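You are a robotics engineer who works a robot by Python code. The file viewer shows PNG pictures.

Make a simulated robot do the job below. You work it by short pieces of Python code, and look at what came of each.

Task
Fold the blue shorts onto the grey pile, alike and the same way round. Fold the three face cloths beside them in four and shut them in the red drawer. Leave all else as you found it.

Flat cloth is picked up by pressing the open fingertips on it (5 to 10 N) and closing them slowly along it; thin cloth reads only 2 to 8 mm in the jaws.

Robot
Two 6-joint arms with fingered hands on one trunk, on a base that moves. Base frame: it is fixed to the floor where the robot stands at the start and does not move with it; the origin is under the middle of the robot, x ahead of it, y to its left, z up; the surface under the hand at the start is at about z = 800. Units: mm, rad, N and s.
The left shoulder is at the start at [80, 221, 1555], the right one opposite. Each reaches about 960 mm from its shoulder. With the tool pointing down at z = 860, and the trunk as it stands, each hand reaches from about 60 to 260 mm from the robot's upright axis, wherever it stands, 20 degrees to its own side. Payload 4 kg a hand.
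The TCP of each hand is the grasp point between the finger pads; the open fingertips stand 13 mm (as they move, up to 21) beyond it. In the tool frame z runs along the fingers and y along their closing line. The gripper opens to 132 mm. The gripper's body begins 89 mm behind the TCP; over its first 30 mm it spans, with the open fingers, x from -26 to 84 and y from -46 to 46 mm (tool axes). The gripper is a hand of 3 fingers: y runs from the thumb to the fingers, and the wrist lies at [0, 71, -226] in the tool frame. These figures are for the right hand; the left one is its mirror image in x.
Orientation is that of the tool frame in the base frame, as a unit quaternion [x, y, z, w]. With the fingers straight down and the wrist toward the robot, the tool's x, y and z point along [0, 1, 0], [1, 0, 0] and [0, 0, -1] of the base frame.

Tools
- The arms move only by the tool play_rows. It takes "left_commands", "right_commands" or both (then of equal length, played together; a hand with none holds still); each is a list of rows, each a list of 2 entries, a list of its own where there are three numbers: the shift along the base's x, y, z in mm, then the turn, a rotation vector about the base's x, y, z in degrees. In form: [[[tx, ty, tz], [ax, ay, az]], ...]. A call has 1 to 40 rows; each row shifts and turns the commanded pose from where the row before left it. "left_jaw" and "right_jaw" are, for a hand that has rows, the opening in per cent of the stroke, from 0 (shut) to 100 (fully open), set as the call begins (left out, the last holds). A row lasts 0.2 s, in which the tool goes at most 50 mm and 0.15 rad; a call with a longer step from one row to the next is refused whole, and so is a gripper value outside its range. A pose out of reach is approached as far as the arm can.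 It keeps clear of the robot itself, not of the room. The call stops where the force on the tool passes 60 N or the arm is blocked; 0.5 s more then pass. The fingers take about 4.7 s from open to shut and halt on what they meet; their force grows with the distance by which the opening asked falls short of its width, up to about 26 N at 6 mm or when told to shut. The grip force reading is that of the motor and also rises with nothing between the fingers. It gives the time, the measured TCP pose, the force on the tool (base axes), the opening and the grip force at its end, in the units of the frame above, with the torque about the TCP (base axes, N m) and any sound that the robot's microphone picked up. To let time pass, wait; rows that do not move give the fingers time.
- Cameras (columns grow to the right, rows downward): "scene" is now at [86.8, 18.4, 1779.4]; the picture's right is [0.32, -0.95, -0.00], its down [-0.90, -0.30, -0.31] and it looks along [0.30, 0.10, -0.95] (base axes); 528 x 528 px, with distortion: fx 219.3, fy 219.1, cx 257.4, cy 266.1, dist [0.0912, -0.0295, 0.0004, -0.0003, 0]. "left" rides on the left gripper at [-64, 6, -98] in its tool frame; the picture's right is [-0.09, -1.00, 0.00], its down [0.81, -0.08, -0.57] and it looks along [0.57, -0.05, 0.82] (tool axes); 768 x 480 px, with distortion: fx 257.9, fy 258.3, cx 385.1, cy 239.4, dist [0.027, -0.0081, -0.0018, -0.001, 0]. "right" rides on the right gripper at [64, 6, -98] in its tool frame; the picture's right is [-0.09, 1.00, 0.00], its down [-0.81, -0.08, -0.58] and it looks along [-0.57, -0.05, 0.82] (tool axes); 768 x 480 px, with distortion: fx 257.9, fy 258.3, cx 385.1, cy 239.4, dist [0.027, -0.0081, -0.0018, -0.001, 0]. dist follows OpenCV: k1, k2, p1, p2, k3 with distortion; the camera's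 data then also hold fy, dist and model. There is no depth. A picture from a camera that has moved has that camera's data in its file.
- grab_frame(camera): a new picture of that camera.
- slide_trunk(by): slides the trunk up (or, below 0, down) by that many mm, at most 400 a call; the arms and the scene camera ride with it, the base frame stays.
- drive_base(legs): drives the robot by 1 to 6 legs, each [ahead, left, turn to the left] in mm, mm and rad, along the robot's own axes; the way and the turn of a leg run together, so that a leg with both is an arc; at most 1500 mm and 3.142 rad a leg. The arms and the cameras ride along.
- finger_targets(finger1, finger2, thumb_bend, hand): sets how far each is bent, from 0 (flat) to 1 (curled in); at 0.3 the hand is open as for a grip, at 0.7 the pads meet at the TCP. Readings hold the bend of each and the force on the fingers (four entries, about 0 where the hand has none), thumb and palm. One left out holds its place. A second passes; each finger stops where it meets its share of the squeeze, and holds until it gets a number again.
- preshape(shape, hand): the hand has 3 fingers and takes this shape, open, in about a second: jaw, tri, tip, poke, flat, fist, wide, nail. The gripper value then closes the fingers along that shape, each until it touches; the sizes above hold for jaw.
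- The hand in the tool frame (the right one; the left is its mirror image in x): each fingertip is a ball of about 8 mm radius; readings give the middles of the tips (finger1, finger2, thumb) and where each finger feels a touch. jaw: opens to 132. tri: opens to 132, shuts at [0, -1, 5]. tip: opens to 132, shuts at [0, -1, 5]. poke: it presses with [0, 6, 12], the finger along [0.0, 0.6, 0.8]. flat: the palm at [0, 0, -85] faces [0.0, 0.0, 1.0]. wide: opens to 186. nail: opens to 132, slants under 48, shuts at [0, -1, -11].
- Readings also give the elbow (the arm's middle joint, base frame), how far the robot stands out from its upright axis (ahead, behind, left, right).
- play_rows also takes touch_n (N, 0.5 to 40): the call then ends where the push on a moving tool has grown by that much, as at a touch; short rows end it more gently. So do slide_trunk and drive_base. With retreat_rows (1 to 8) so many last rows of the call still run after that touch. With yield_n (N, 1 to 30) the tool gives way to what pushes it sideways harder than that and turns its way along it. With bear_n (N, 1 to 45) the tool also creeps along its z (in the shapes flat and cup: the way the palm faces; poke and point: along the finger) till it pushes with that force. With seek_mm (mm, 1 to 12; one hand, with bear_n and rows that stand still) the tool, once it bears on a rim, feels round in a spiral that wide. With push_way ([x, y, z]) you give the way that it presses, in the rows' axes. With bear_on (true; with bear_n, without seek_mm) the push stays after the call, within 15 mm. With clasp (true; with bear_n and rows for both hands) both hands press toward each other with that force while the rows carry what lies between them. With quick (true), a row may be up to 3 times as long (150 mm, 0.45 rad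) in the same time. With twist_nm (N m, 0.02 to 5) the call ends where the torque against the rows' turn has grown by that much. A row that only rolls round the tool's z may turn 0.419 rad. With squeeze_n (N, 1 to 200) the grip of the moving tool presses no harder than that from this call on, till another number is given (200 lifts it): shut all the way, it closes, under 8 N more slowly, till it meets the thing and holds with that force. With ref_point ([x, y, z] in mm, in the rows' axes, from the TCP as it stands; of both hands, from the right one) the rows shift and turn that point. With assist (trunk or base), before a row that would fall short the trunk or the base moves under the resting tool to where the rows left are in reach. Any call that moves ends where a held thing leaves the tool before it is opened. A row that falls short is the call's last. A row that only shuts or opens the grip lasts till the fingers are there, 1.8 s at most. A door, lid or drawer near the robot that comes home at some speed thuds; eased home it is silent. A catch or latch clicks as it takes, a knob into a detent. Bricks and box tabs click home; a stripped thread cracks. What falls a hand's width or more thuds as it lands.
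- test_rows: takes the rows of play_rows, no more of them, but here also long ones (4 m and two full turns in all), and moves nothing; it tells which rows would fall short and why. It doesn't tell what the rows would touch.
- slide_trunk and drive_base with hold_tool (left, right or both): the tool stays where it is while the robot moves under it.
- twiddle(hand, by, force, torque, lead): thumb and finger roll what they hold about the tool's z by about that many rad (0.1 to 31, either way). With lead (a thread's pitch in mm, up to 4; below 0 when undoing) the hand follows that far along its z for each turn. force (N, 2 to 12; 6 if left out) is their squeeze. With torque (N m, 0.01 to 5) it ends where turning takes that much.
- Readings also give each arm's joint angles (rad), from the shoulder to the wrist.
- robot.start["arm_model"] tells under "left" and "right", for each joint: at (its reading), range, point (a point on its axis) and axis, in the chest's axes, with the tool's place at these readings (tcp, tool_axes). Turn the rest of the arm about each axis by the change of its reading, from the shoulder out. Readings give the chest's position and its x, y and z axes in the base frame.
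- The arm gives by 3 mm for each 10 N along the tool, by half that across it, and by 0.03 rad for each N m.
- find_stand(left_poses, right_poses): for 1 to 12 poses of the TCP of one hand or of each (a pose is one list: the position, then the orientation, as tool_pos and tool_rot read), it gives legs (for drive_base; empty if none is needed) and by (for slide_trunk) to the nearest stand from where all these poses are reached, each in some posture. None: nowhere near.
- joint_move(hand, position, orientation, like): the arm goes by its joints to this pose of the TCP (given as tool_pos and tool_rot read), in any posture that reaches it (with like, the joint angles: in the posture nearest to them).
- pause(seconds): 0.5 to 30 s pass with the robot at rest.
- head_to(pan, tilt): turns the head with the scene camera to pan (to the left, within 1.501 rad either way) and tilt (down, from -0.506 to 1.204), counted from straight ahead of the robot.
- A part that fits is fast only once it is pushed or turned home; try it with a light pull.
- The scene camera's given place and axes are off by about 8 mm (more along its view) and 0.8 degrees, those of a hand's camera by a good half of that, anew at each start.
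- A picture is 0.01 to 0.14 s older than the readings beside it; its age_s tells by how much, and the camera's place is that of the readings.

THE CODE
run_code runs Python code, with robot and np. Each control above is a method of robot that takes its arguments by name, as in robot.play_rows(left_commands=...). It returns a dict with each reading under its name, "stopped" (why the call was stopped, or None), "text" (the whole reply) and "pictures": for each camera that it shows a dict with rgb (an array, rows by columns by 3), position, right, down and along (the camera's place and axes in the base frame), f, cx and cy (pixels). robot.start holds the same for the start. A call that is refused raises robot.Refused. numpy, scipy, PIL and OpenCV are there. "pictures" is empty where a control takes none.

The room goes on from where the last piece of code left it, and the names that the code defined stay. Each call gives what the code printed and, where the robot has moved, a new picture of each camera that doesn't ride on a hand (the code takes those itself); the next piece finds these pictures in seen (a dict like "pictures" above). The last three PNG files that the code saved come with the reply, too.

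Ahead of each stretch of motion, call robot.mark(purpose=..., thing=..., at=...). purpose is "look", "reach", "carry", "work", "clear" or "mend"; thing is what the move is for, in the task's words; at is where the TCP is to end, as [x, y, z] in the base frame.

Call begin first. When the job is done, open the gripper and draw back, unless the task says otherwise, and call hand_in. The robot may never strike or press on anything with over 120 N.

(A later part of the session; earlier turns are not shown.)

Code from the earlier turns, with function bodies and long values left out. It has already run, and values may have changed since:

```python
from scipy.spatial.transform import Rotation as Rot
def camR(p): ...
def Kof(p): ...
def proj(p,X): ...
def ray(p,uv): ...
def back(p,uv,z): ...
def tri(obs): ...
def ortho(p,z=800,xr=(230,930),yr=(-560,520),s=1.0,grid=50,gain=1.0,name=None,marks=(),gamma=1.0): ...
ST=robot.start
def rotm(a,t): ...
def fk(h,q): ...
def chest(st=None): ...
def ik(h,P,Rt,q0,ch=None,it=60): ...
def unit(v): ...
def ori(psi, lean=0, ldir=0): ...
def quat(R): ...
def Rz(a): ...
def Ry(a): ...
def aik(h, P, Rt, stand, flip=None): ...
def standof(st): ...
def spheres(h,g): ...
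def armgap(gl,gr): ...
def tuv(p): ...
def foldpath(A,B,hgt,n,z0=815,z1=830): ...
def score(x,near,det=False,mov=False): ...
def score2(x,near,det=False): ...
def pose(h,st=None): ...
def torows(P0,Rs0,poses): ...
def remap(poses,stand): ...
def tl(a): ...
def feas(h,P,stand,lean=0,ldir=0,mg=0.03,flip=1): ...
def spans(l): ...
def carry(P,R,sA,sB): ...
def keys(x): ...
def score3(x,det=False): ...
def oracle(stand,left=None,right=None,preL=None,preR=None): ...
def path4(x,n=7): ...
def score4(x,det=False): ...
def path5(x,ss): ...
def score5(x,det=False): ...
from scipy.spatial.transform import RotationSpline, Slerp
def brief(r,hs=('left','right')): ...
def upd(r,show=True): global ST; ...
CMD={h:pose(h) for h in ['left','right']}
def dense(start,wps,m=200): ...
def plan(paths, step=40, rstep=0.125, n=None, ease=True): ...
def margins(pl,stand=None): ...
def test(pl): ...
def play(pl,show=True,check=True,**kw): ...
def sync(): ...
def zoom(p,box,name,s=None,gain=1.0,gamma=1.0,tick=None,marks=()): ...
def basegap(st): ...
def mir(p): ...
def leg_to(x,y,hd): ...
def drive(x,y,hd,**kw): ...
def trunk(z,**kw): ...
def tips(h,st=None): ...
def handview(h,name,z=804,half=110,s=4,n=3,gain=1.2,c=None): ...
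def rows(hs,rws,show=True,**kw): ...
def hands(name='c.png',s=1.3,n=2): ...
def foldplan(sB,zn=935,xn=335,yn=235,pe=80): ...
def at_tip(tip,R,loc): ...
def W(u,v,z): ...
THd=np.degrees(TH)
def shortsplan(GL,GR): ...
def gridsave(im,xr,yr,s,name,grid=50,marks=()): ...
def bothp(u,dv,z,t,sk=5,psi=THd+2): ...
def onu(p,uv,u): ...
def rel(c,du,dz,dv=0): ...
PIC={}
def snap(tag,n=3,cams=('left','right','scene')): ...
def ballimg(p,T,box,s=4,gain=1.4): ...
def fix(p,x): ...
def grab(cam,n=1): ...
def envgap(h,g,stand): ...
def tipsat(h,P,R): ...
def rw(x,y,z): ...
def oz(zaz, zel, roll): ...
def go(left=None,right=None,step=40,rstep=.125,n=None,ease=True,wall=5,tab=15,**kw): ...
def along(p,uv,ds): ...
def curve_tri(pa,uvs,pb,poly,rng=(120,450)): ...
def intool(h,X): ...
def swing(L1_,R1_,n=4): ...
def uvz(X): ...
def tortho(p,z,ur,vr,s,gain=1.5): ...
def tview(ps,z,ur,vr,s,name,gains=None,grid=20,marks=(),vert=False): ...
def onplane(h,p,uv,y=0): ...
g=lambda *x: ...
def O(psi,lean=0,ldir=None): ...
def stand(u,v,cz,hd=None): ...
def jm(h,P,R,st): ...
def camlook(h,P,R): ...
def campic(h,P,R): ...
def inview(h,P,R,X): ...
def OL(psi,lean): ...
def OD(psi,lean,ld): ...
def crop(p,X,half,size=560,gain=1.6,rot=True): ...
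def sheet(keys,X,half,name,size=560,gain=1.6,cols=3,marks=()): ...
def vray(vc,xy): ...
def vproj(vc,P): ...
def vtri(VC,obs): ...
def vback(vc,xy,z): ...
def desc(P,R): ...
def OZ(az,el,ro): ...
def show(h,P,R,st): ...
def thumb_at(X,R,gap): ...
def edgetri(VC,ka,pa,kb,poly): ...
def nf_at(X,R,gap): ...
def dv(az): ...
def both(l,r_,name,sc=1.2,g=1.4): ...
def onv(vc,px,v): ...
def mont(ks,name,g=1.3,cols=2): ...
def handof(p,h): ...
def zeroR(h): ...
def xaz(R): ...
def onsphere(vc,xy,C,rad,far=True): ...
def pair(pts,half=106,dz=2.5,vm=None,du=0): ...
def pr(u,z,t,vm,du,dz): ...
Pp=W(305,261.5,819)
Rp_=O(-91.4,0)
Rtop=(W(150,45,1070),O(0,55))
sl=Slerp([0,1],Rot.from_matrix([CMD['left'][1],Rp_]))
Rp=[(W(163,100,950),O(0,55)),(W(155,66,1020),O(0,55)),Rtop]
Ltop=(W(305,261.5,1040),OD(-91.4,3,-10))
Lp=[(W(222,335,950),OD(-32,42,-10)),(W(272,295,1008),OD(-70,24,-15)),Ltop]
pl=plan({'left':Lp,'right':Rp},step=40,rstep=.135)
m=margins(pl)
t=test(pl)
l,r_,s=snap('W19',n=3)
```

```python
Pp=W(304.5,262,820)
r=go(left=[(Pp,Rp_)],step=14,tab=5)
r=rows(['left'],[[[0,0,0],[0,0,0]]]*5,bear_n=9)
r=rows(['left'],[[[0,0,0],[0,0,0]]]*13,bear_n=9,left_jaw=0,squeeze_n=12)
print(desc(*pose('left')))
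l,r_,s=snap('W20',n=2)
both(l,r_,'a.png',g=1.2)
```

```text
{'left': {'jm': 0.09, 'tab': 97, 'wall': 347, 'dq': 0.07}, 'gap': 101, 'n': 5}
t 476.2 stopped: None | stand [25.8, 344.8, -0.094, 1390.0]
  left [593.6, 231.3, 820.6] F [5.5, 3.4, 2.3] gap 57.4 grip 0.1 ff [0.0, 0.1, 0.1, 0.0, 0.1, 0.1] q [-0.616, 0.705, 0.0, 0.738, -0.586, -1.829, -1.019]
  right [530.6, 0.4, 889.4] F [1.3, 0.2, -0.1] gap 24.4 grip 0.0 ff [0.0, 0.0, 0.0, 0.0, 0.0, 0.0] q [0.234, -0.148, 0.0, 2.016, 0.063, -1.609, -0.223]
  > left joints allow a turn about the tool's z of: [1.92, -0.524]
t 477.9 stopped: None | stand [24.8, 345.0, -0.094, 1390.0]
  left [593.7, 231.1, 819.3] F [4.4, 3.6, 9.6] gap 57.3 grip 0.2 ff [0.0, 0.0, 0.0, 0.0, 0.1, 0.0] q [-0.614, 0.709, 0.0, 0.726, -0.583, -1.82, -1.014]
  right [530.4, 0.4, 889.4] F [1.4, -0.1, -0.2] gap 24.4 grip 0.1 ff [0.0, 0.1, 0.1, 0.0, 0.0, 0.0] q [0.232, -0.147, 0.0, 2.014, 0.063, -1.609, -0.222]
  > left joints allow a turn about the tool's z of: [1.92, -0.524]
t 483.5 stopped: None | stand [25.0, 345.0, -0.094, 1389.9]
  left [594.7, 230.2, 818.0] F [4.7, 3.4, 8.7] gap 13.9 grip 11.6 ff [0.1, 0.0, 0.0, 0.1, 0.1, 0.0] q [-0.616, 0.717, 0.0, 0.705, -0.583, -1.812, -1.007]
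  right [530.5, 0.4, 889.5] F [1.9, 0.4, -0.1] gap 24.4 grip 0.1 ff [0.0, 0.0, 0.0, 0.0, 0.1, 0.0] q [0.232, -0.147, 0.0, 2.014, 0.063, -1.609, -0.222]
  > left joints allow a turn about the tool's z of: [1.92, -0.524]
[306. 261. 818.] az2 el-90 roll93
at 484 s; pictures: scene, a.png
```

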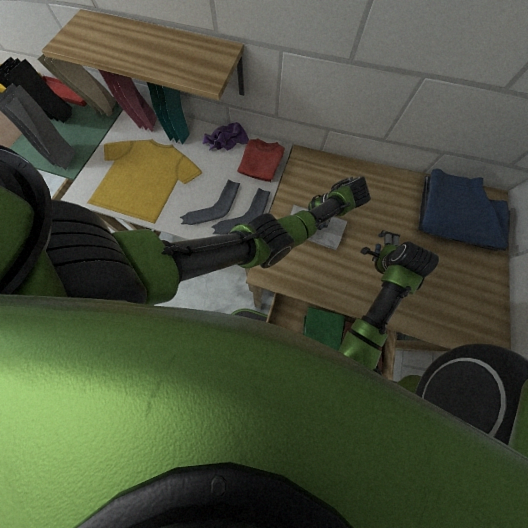

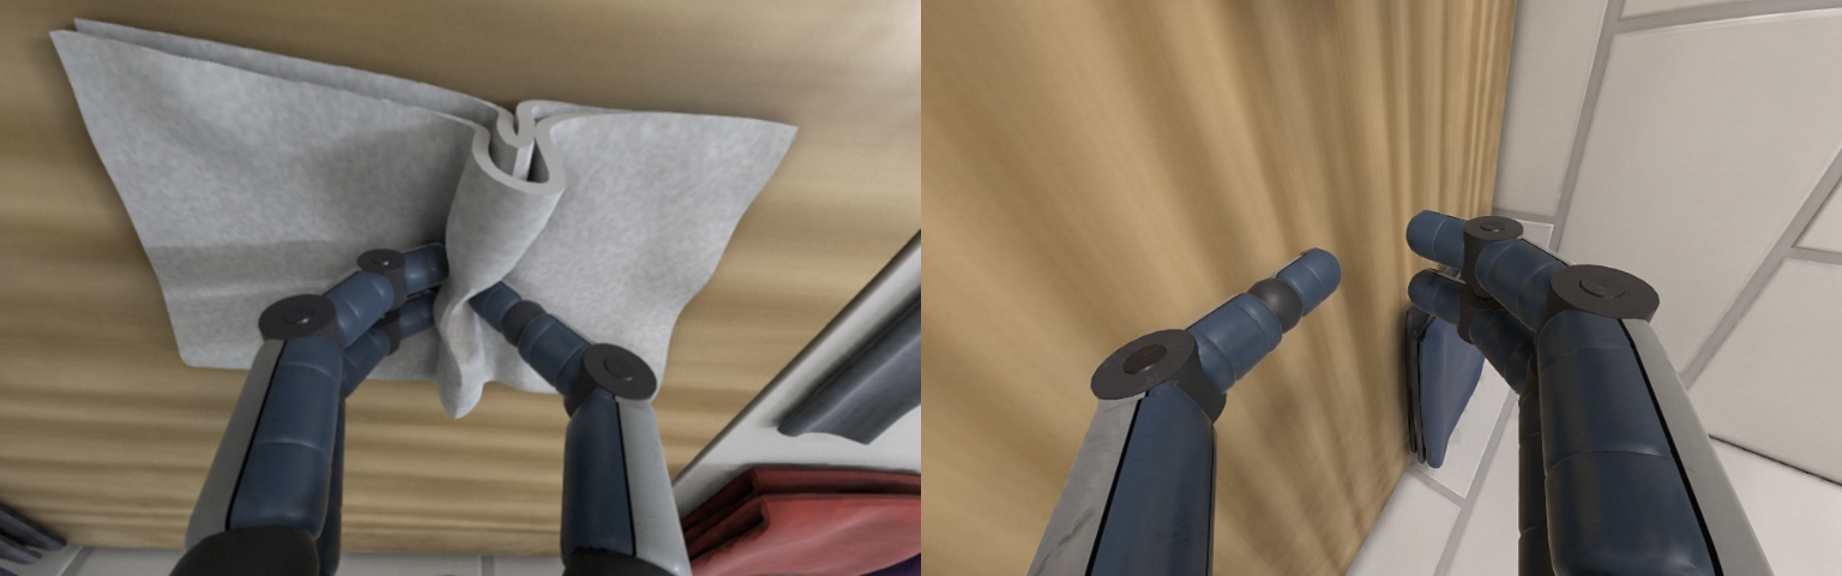

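```python
CMD['left']=(pose('left')[0],Rp_)
path=[(W(306,261,848),OD(-92,1,-10)),(W(308,260,900),OD(-102,8,-15)),(W(338,253,950),OD(-136,17,-10)),(W(385,243,953),OL(-180,28))]
pl=plan({'left':path},step=24,rstep=.11)
m=margins(pl);print(m); t=test(pl);print(t)
if m['left']['jm']>0.03 and m['gap']>20 and 'every row is in reach' in t:
    robot.mark(purpose='work',thing='white face cloth (second fold)',at=W(197,242,840).tolist())
    r=play(pl)
    l,r_,s=snap('W21',n=2)
    both(l,r_,'a.png',g=1.2)
```

```text
{'left': {'jm': 0.09, 'tab': 104, 'wall': 284, 'dq': 0.17}, 'gap': 105, 'n': 19}
every row is in reach
t 487.9 stopped: None | stand [25.9, 345.0, -0.096, 1389.9]
  left [670.7, 206.6, 948.8] F [6.8, 3.8, -2.5] gap 13.3 grip 11.9 ff [0.0, 0.1, 0.0, 0.0, 0.0, 0.1] q [-0.627, 0.353, 0.0, 1.517, -0.75, -0.915, -2.361]
  right [530.9, 0.4, 889.2] F [1.8, 0.5, -0.1] gap 24.4 grip 0.0 ff [0.0, 0.0, 0.0, 0.0, 0.0, 0.0] q [0.234, -0.148, 0.0, 2.016, 0.063, -1.609, -0.223]
  > left joints allow a turn about the tool's z of: [0.349, -2.094]
at 489 s; pictures: scene, a.png
```

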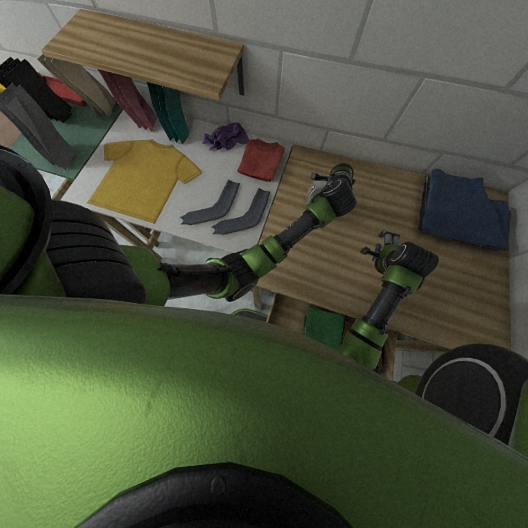

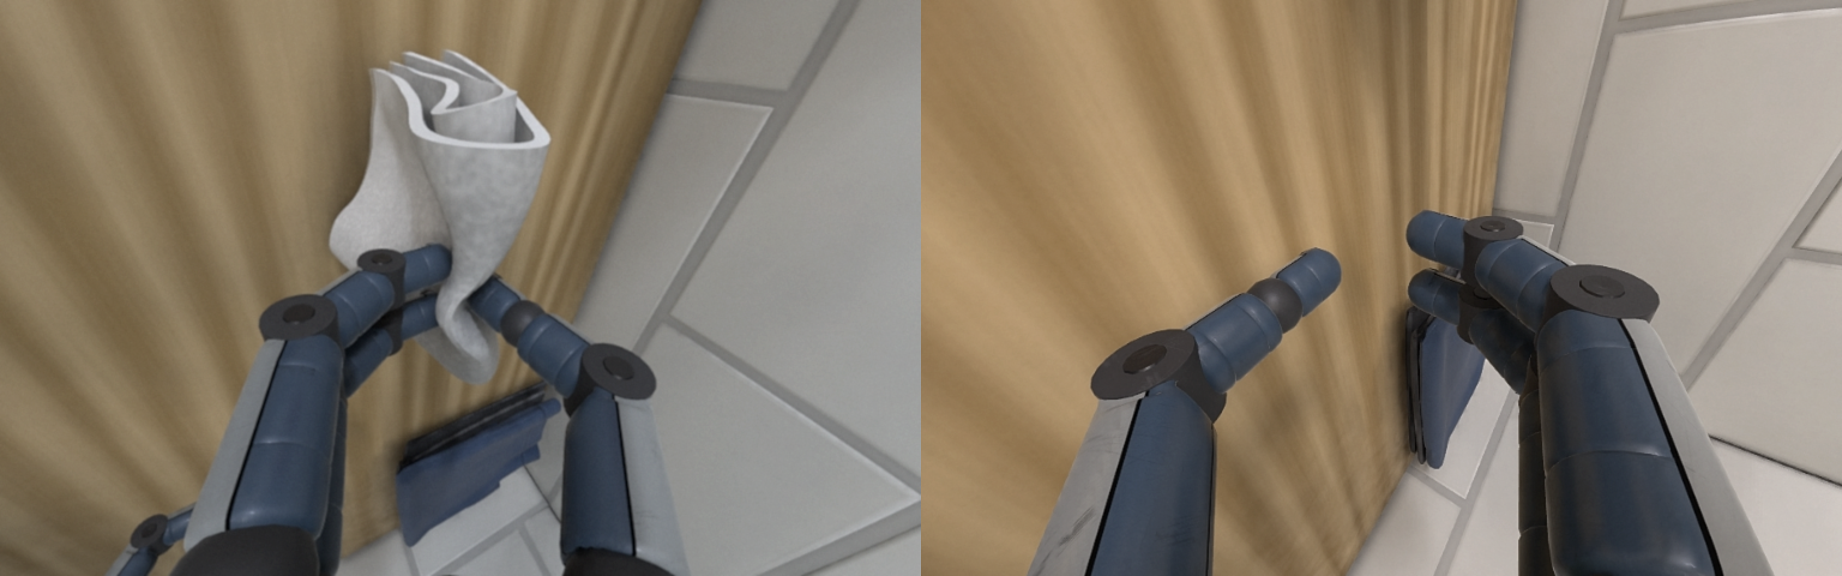

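```python
path=[(W(u,242,z),OL(-180,ln)) for u,z,ln in [(350,928,42),(305,898,54),(252,865,61),(197,840,62)]]
r=go(left=path,step=22,rstep=.1)
l,r_,s=snap('W22',n=3)
both(l,r_,'a.png',g=1.2)
tview([s,l],812,(150,370),(140,340),3,'b.png',gains=[1.5,1.3])
```

```text
{'left': {'jm': 0.69, 'tab': 32, 'wall': 289, 'dq': 0.2}, 'gap': 76, 'n': 13}
t 491.9 stopped: None | stand [25.0, 345.4, -0.096, 1389.9]
  left [483.6, 224.2, 835.8] F [7.0, 1.9, -3.7] gap 13.0 grip 12.3 ff [0.1, 0.0, 0.0, 0.0, 0.0, 0.0] q [-1.086, -0.052, 0.0, 1.337, -1.932, -1.178, -1.162]
  right [530.9, 0.6, 889.2] F [1.6, 0.4, -0.3] gap 24.4 grip 0.1 ff [0.0, 0.0, 0.1, 0.1, 0.0, 0.0] q [0.232, -0.145, 0.0, 2.012, 0.061, -1.609, -0.222]
  > left joints allow a turn about the tool's z of: [1.047, -4.712]
at 492 s; pictures: scene, a.png, b.png
```

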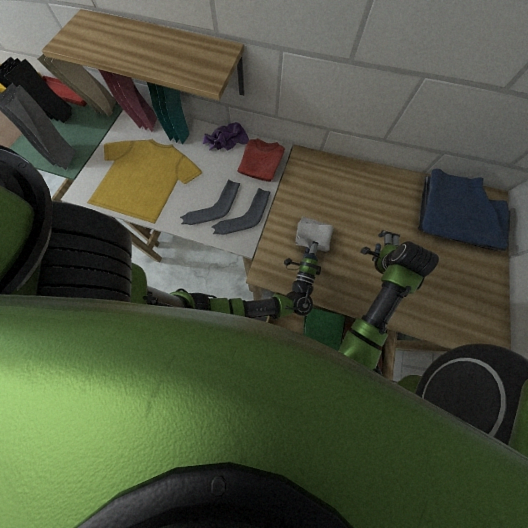

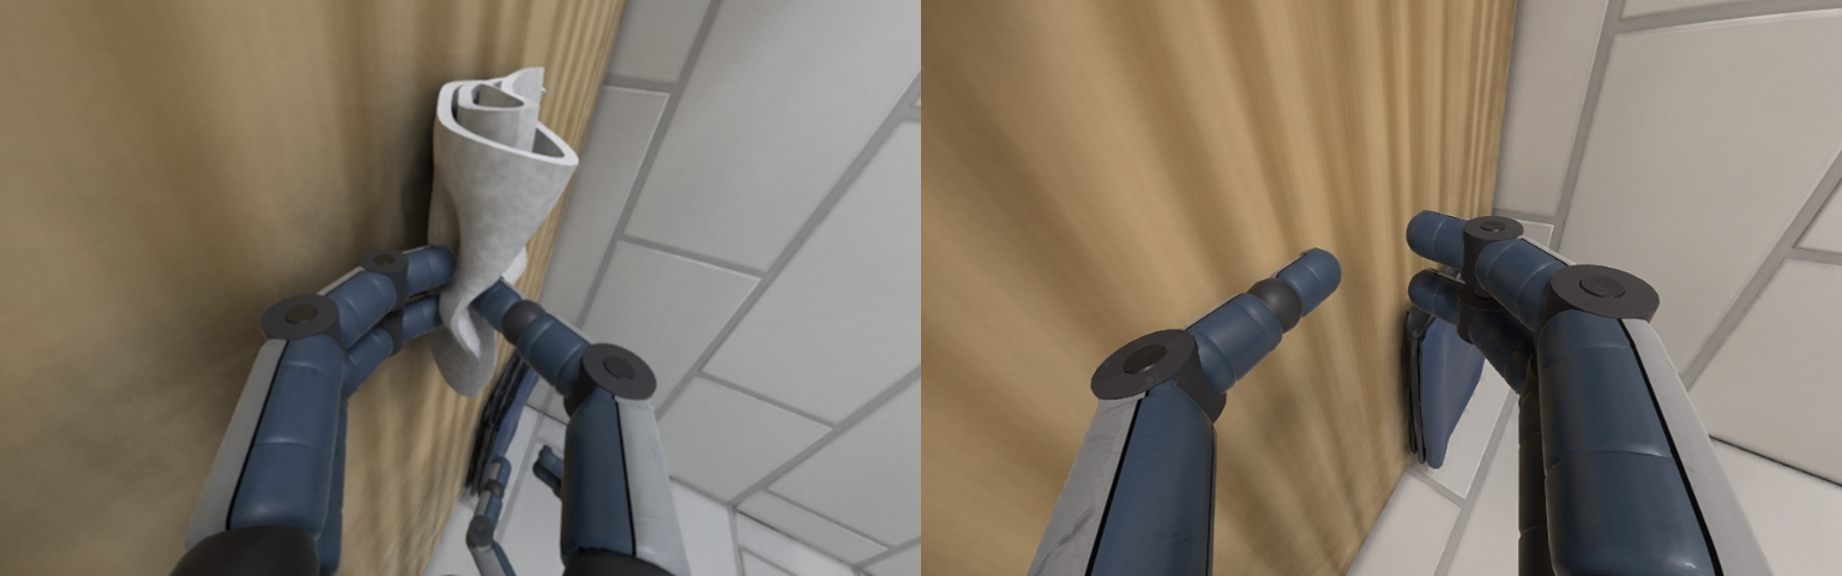

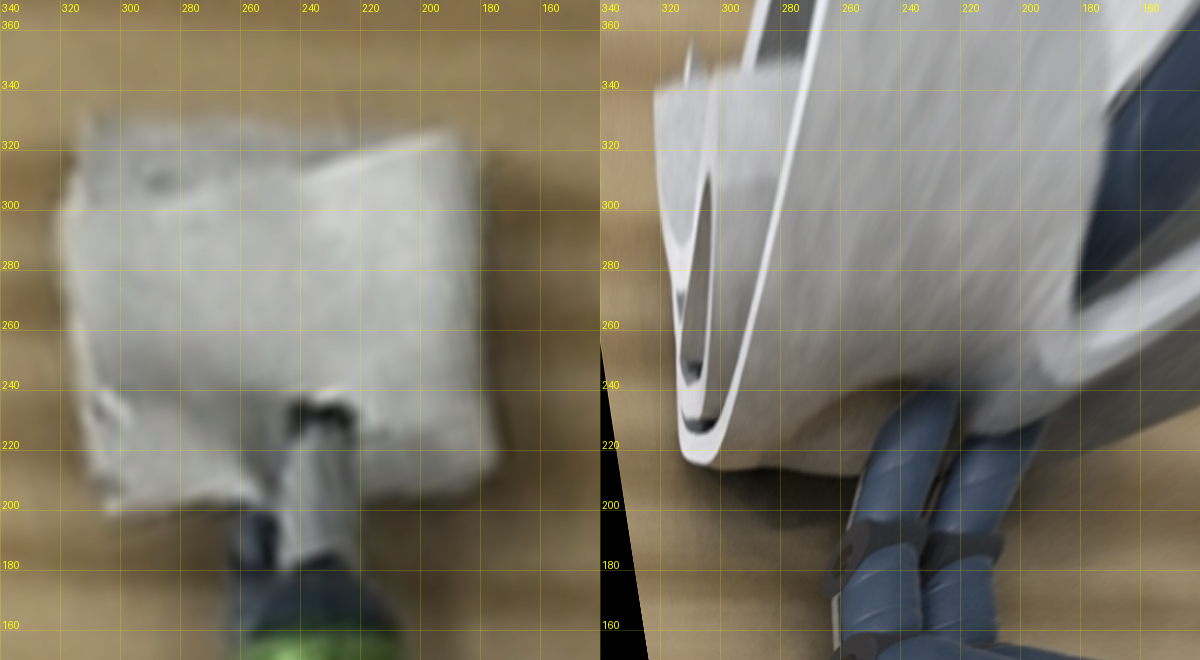

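```python
print(desc(*pose('left')), uvz(l['position']))
zoom(l,(340,30,500,190),'a.png',s=6,gain=1.2)
tview([PIC['W8r'],PIC['W22s'],PIC['W16s']],766,(-260,40),(60,400),1.8,'b.png',gains=[1.2,1.8,1.8])
tview([PIC['G43l'],PIC['G43r'],PIC['W22s']],706,(-260,40),(60,400),1.8,'c.png',gains=[1.6,1.3,1.9])
```

```text
[196. 244. 836.] az-0 el-28 roll-180 [107. 319. 879.]
at 492 s; pictures: a.png, b.png, c.png
```

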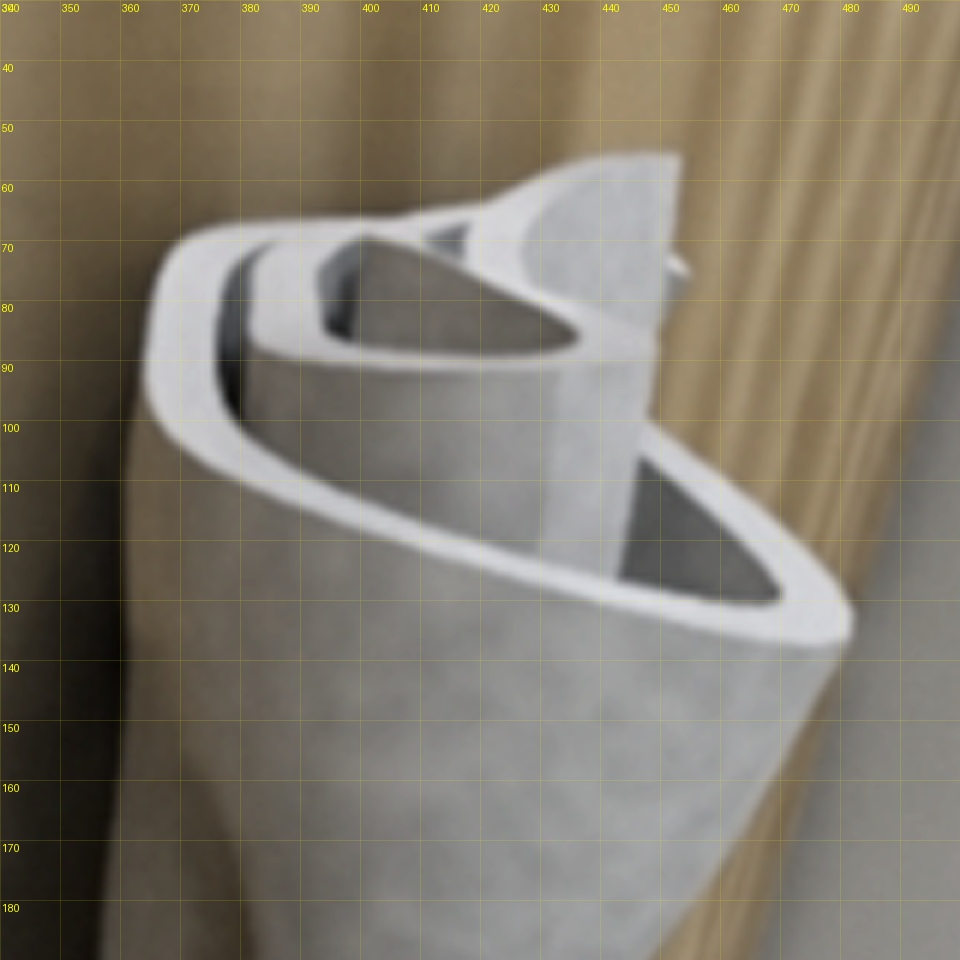

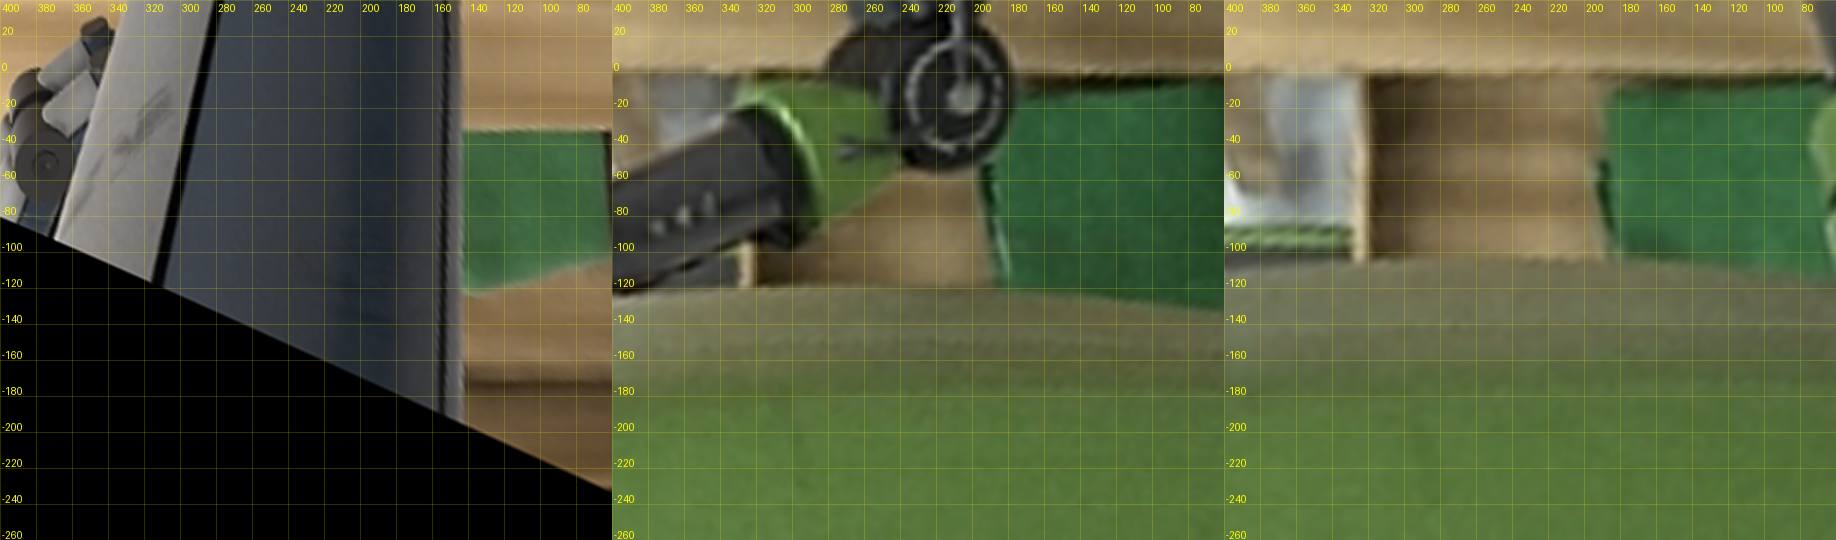

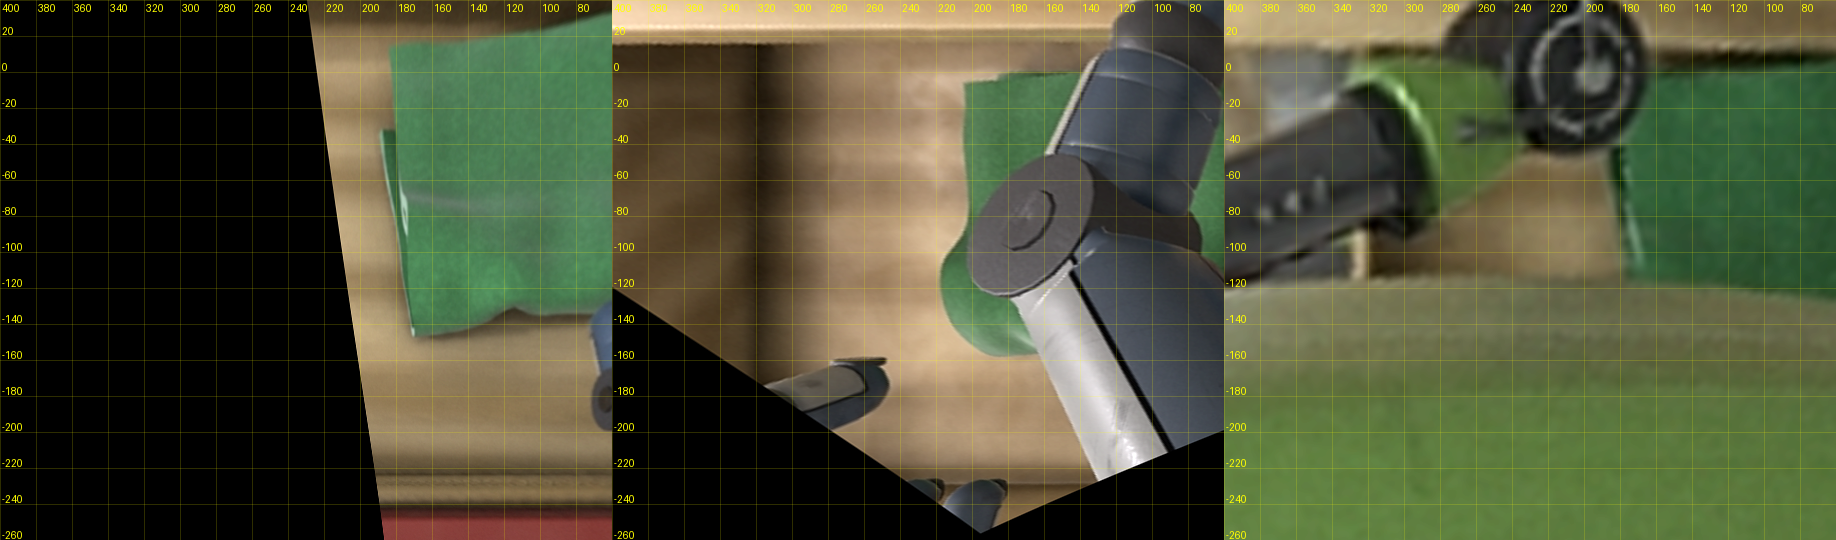

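```python
bu=uvz(np.r_[ST['robot x, y, heading'][:2],0]);print(bu)
robot.mark(purpose='carry',thing='white face cloth',at=W(-124,238,739).tolist())
p=W(bu[0]-240,bu[1]-6,0)
drive(p[0],p[1],np.radians(THd))
print(desc(*pose('left')), desc(*pose('right')))
l,r_,s=snap('W23',n=3)
both(l,r_,'a.png',g=1.2)
tview([s,l],790,(-260,120),(100,380),2,'b.png',gains=[1.5,1.3])
```

```text
[-271.  321.    0.]
leg [-240.384   -6.042    0.   ]
t 493.9 stopped: None | stand [-206.5, 362.8, -0.098, 1389.9]
  left [250.4, 239.2, 834.8] F [5.9, 1.7, -3.6] gap 13.0 grip 12.1 ff [0.0, 0.0, 0.0, 0.0, 0.0, 0.0] q [-1.086, -0.051, 0.0, 1.337, -1.93, -1.178, -1.164]
  right [296.8, 15.7, 887.7] F [1.5, 0.5, 0.0] gap 24.4 grip 0.0 ff [0.1, 0.0, 0.0, 0.0, 0.0, 0.0] q [0.229, -0.145, 0.0, 2.012, 0.052, -1.611, -0.22]
[-214.2, 365.3, -0.098] [570.0, 290.0, 320.0, 340.0]
[-37. 237. 835.] az-0 el-28 roll-180 [ 30.  19. 888.] az-1 el-35 roll-0
at 494 s; pictures: scene, a.png, b.png
```

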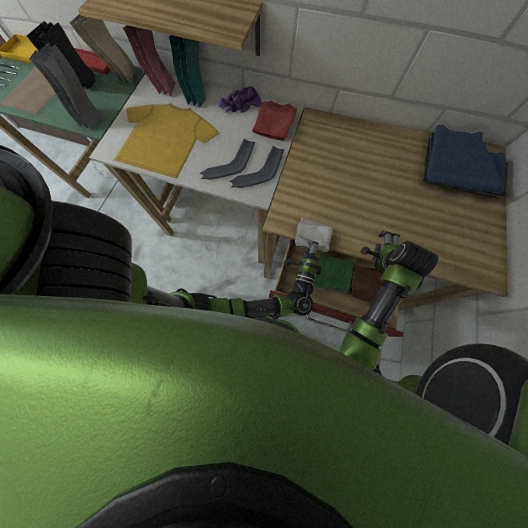

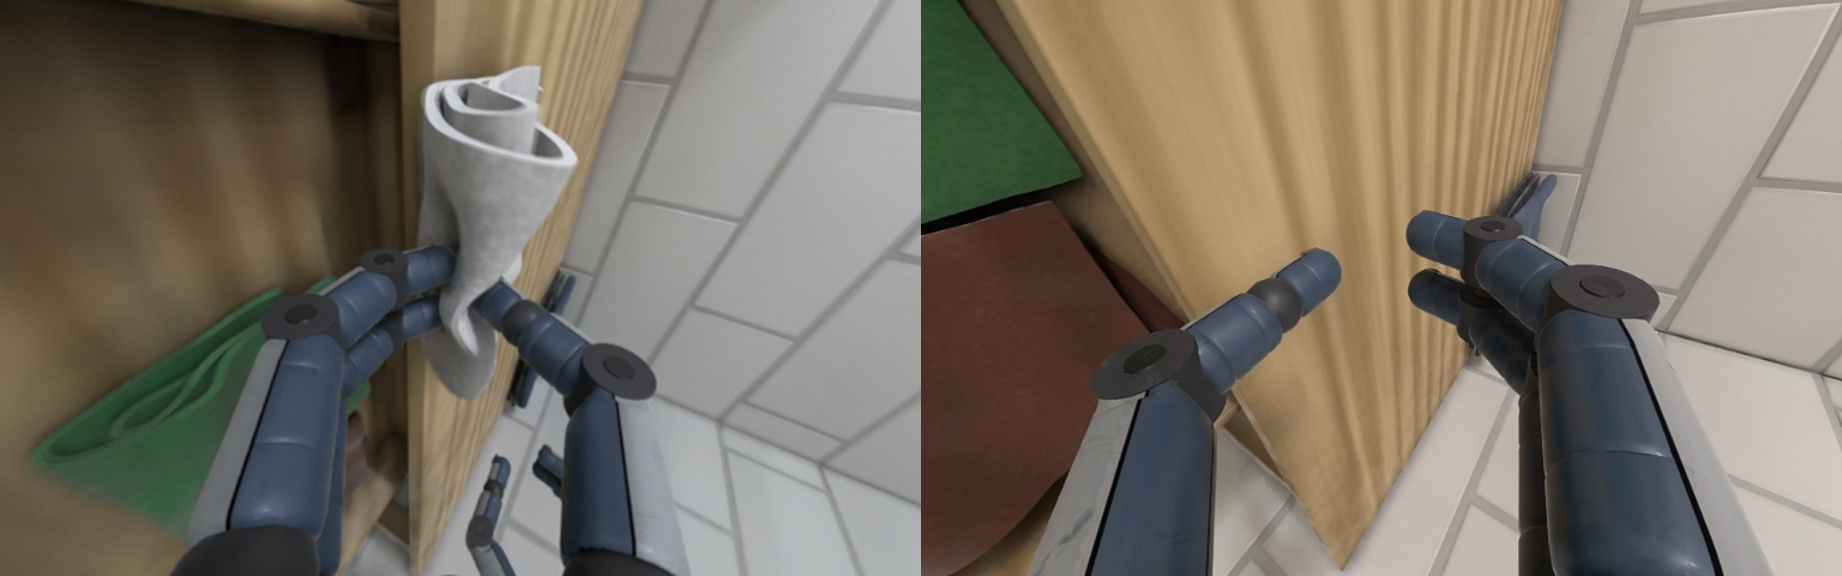

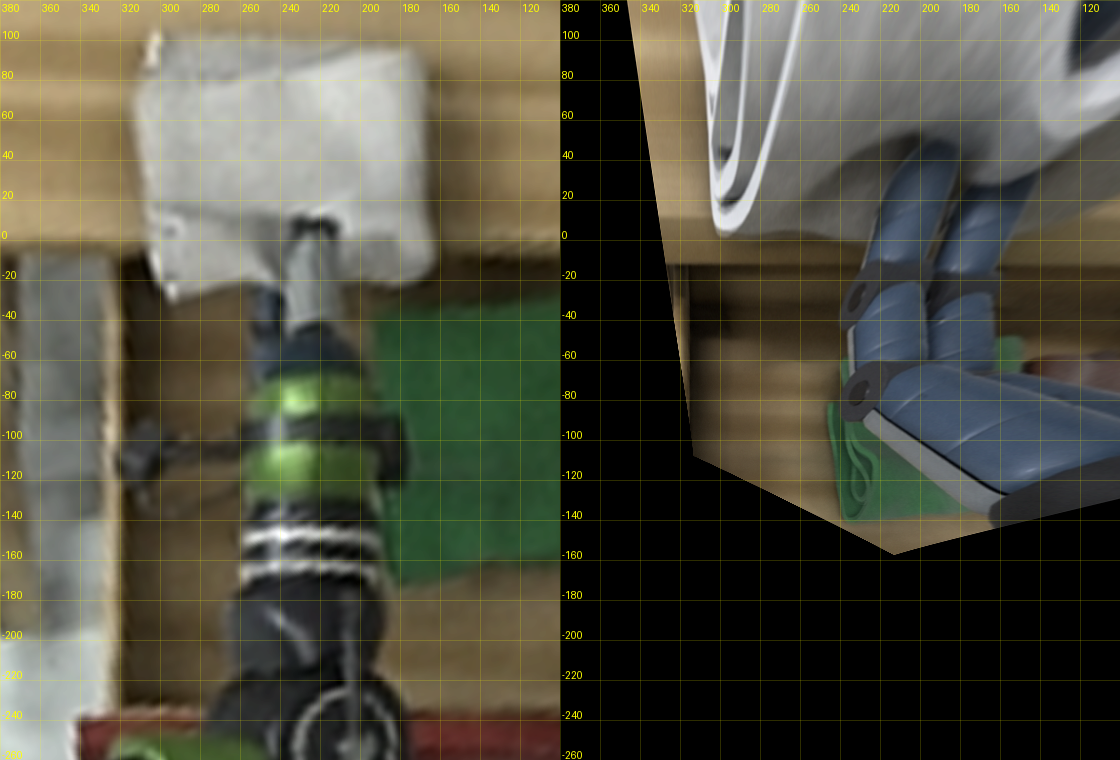

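```python
path=[(W(u,v,z),OL(-180,ln)) for (u,v,z,ln) in [(-70,237,811,53),(-98,237,773,44),(-113,237,750,36),(-129,237,739,32)]]
r=go(left=path,tab=-50,step=18)
print(desc(*pose('left')))
l,r_,s=snap('W24',n=3)
both(l,r_,'a.png',g=1.3)
zoom(l,(300,10,620,340),'b.png',s=3,gain=1.4)
```

```text
{'left': {'jm': 0.68, 'tab': 113, 'wall': 642, 'dq': 0.09}, 'gap': 102, 'n': 10}
t 496.9 stopped: None | stand [-210.4, 363.2, -0.098, 1389.9]
  left [156.9, 248.7, 740.5] F [8.0, 3.5, -2.2] gap 13.2 grip 11.7 ff [0.1, 0.0, 0.0, 0.0, 0.0, 0.1] q [-1.196, -0.105, 0.0, 1.435, -1.332, -1.152, -1.438]
  right [294.1, 16.0, 889.0] F [1.5, 0.1, 0.1] gap 24.4 grip 0.1 ff [0.0, 0.0, 0.0, 0.1, 0.0, 0.1] q [0.229, -0.145, 0.0, 2.012, 0.052, -1.611, -0.222]
  > left joints allow a turn about the tool's z of: [0.873, -4.887]
[-131.  237.  740.] az0 el-58 roll180
at 497 s; pictures: scene, a.png, b.png
```

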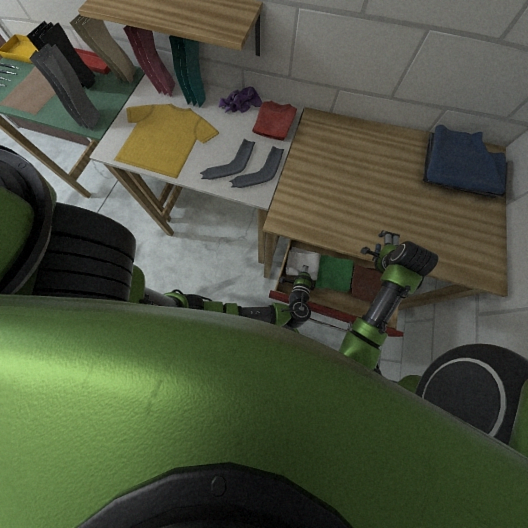

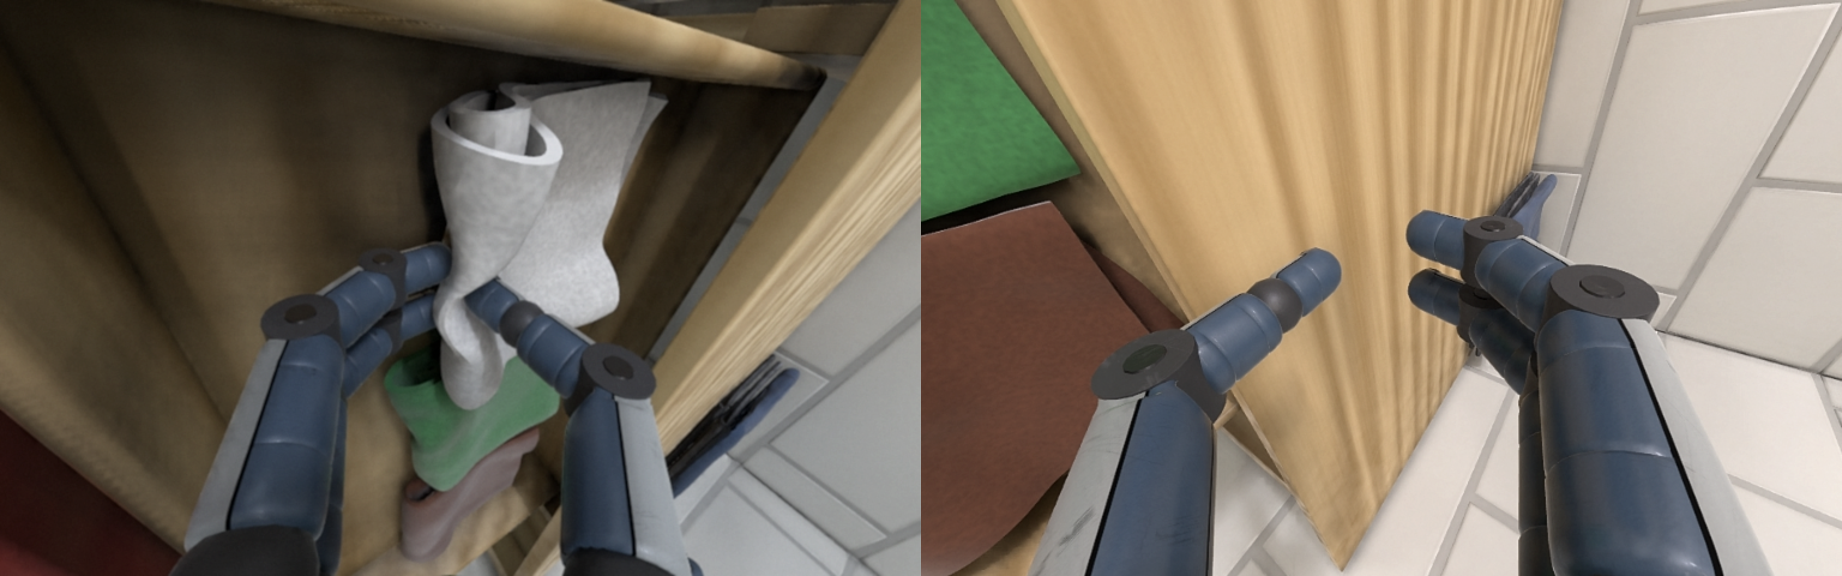

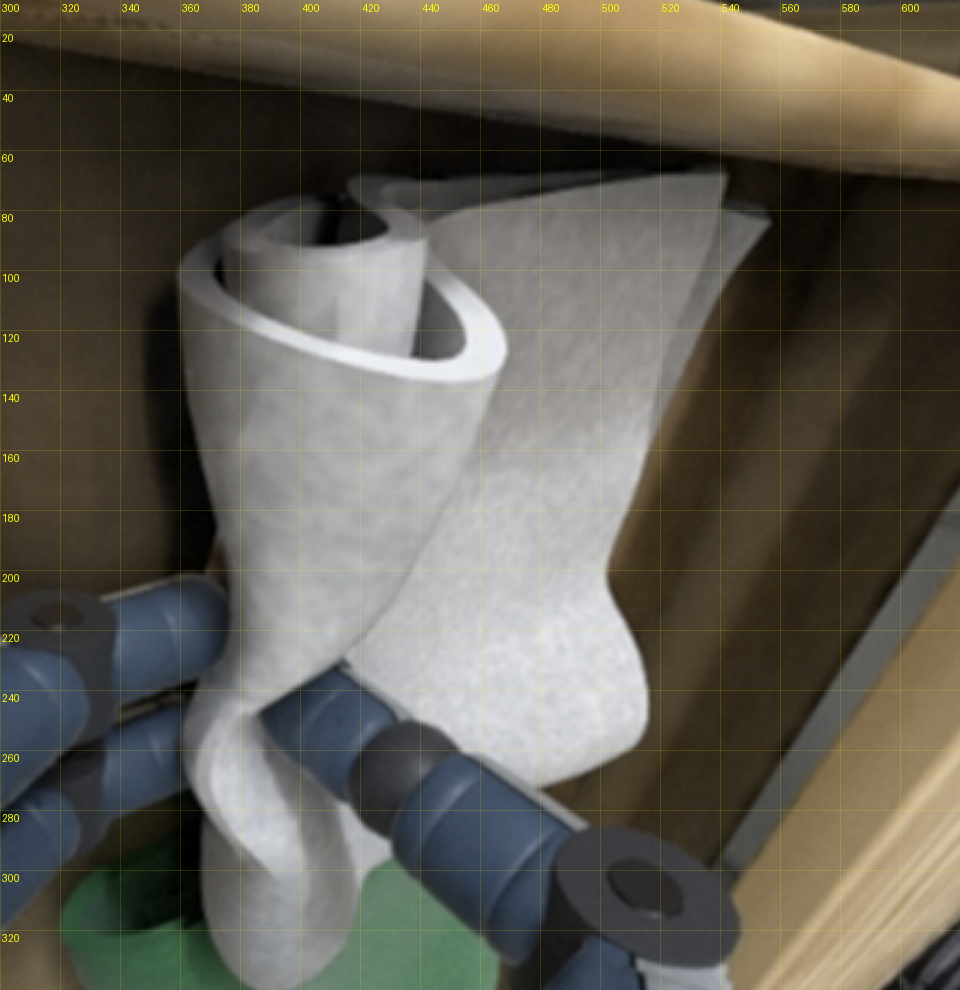

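```python
robot.mark(purpose='clear',thing='white face cloth',at=W(-152,237,835).tolist())
r=rows(['left'],[[[0,0,0],[0,0,0]]]*4,left_jaw=30,squeeze_n=200)
path=[(W(u,237,z),OL(-180,ln)) for (u,z,ln) in [(-143,757,31),(-154,796,30),(-152,835,28)]]
r=go(left=path,tab=-50,step=22)
l,r_,s=snap('W25',n=4)
both(l,r_,'a.png',g=1.3)
zoom(l,(270,20,560,330),'b.png',s=3.3,gain=1.4)
tview([l,s],722,(-240,60),(-140,350),1.9,'c.png',gains=[1.5,1.7])
```

```text
t 498.5 stopped: None | stand [-210.4, 363.2, -0.098, 1389.9]
  left [156.9, 248.7, 740.6] F [7.8, 3.4, -2.0] gap 40.0 grip 0.1 ff [0.1, 0.0, 0.1, 0.0, 0.0, 0.1] q [-1.196, -0.105, 0.0, 1.435, -1.33, -1.152, -1.44]
  right [294.0, 16.0, 889.0] F [1.6, 0.3, 0.1] gap 24.4 grip 0.1 ff [0.0, 0.0, 0.1, 0.1, 0.0, 0.0] q [0.229, -0.145, 0.0, 2.012, 0.052, -1.611, -0.222]
  > left joints allow a turn about the tool's z of: [0.873, -4.887]
{'left': {'jm': 0.63, 'tab': 141, 'wall': 642, 'dq': 0.07}, 'gap': 54, 'n': 7}
t 500.6 stopped: None | stand [-210.4, 363.3, -0.098, 1389.9]
  left [136.1, 250.7, 835.3] F [7.3, 3.3, -2.6] gap 40.0 grip 0.0 ff [0.0, 0.0, 0.1, 0.0, 0.0, 0.0] q [-1.223, -0.169, 0.0, 1.815, -1.145, -1.285, -1.773]
  right [294.0, 16.1, 889.0] F [1.9, 0.1, 0.1] gap 24.4 grip 0.0 ff [0.1, 0.0, 0.1, 0.0, 0.2, 0.0] q [0.229, -0.145, 0.0, 2.012, 0.052, -1.611, -0.222]
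  > left joints allow a turn about the tool's z of: [0.873, -1.222]
at 501 s; pictures: scene, a.png, b.png, c.png
```

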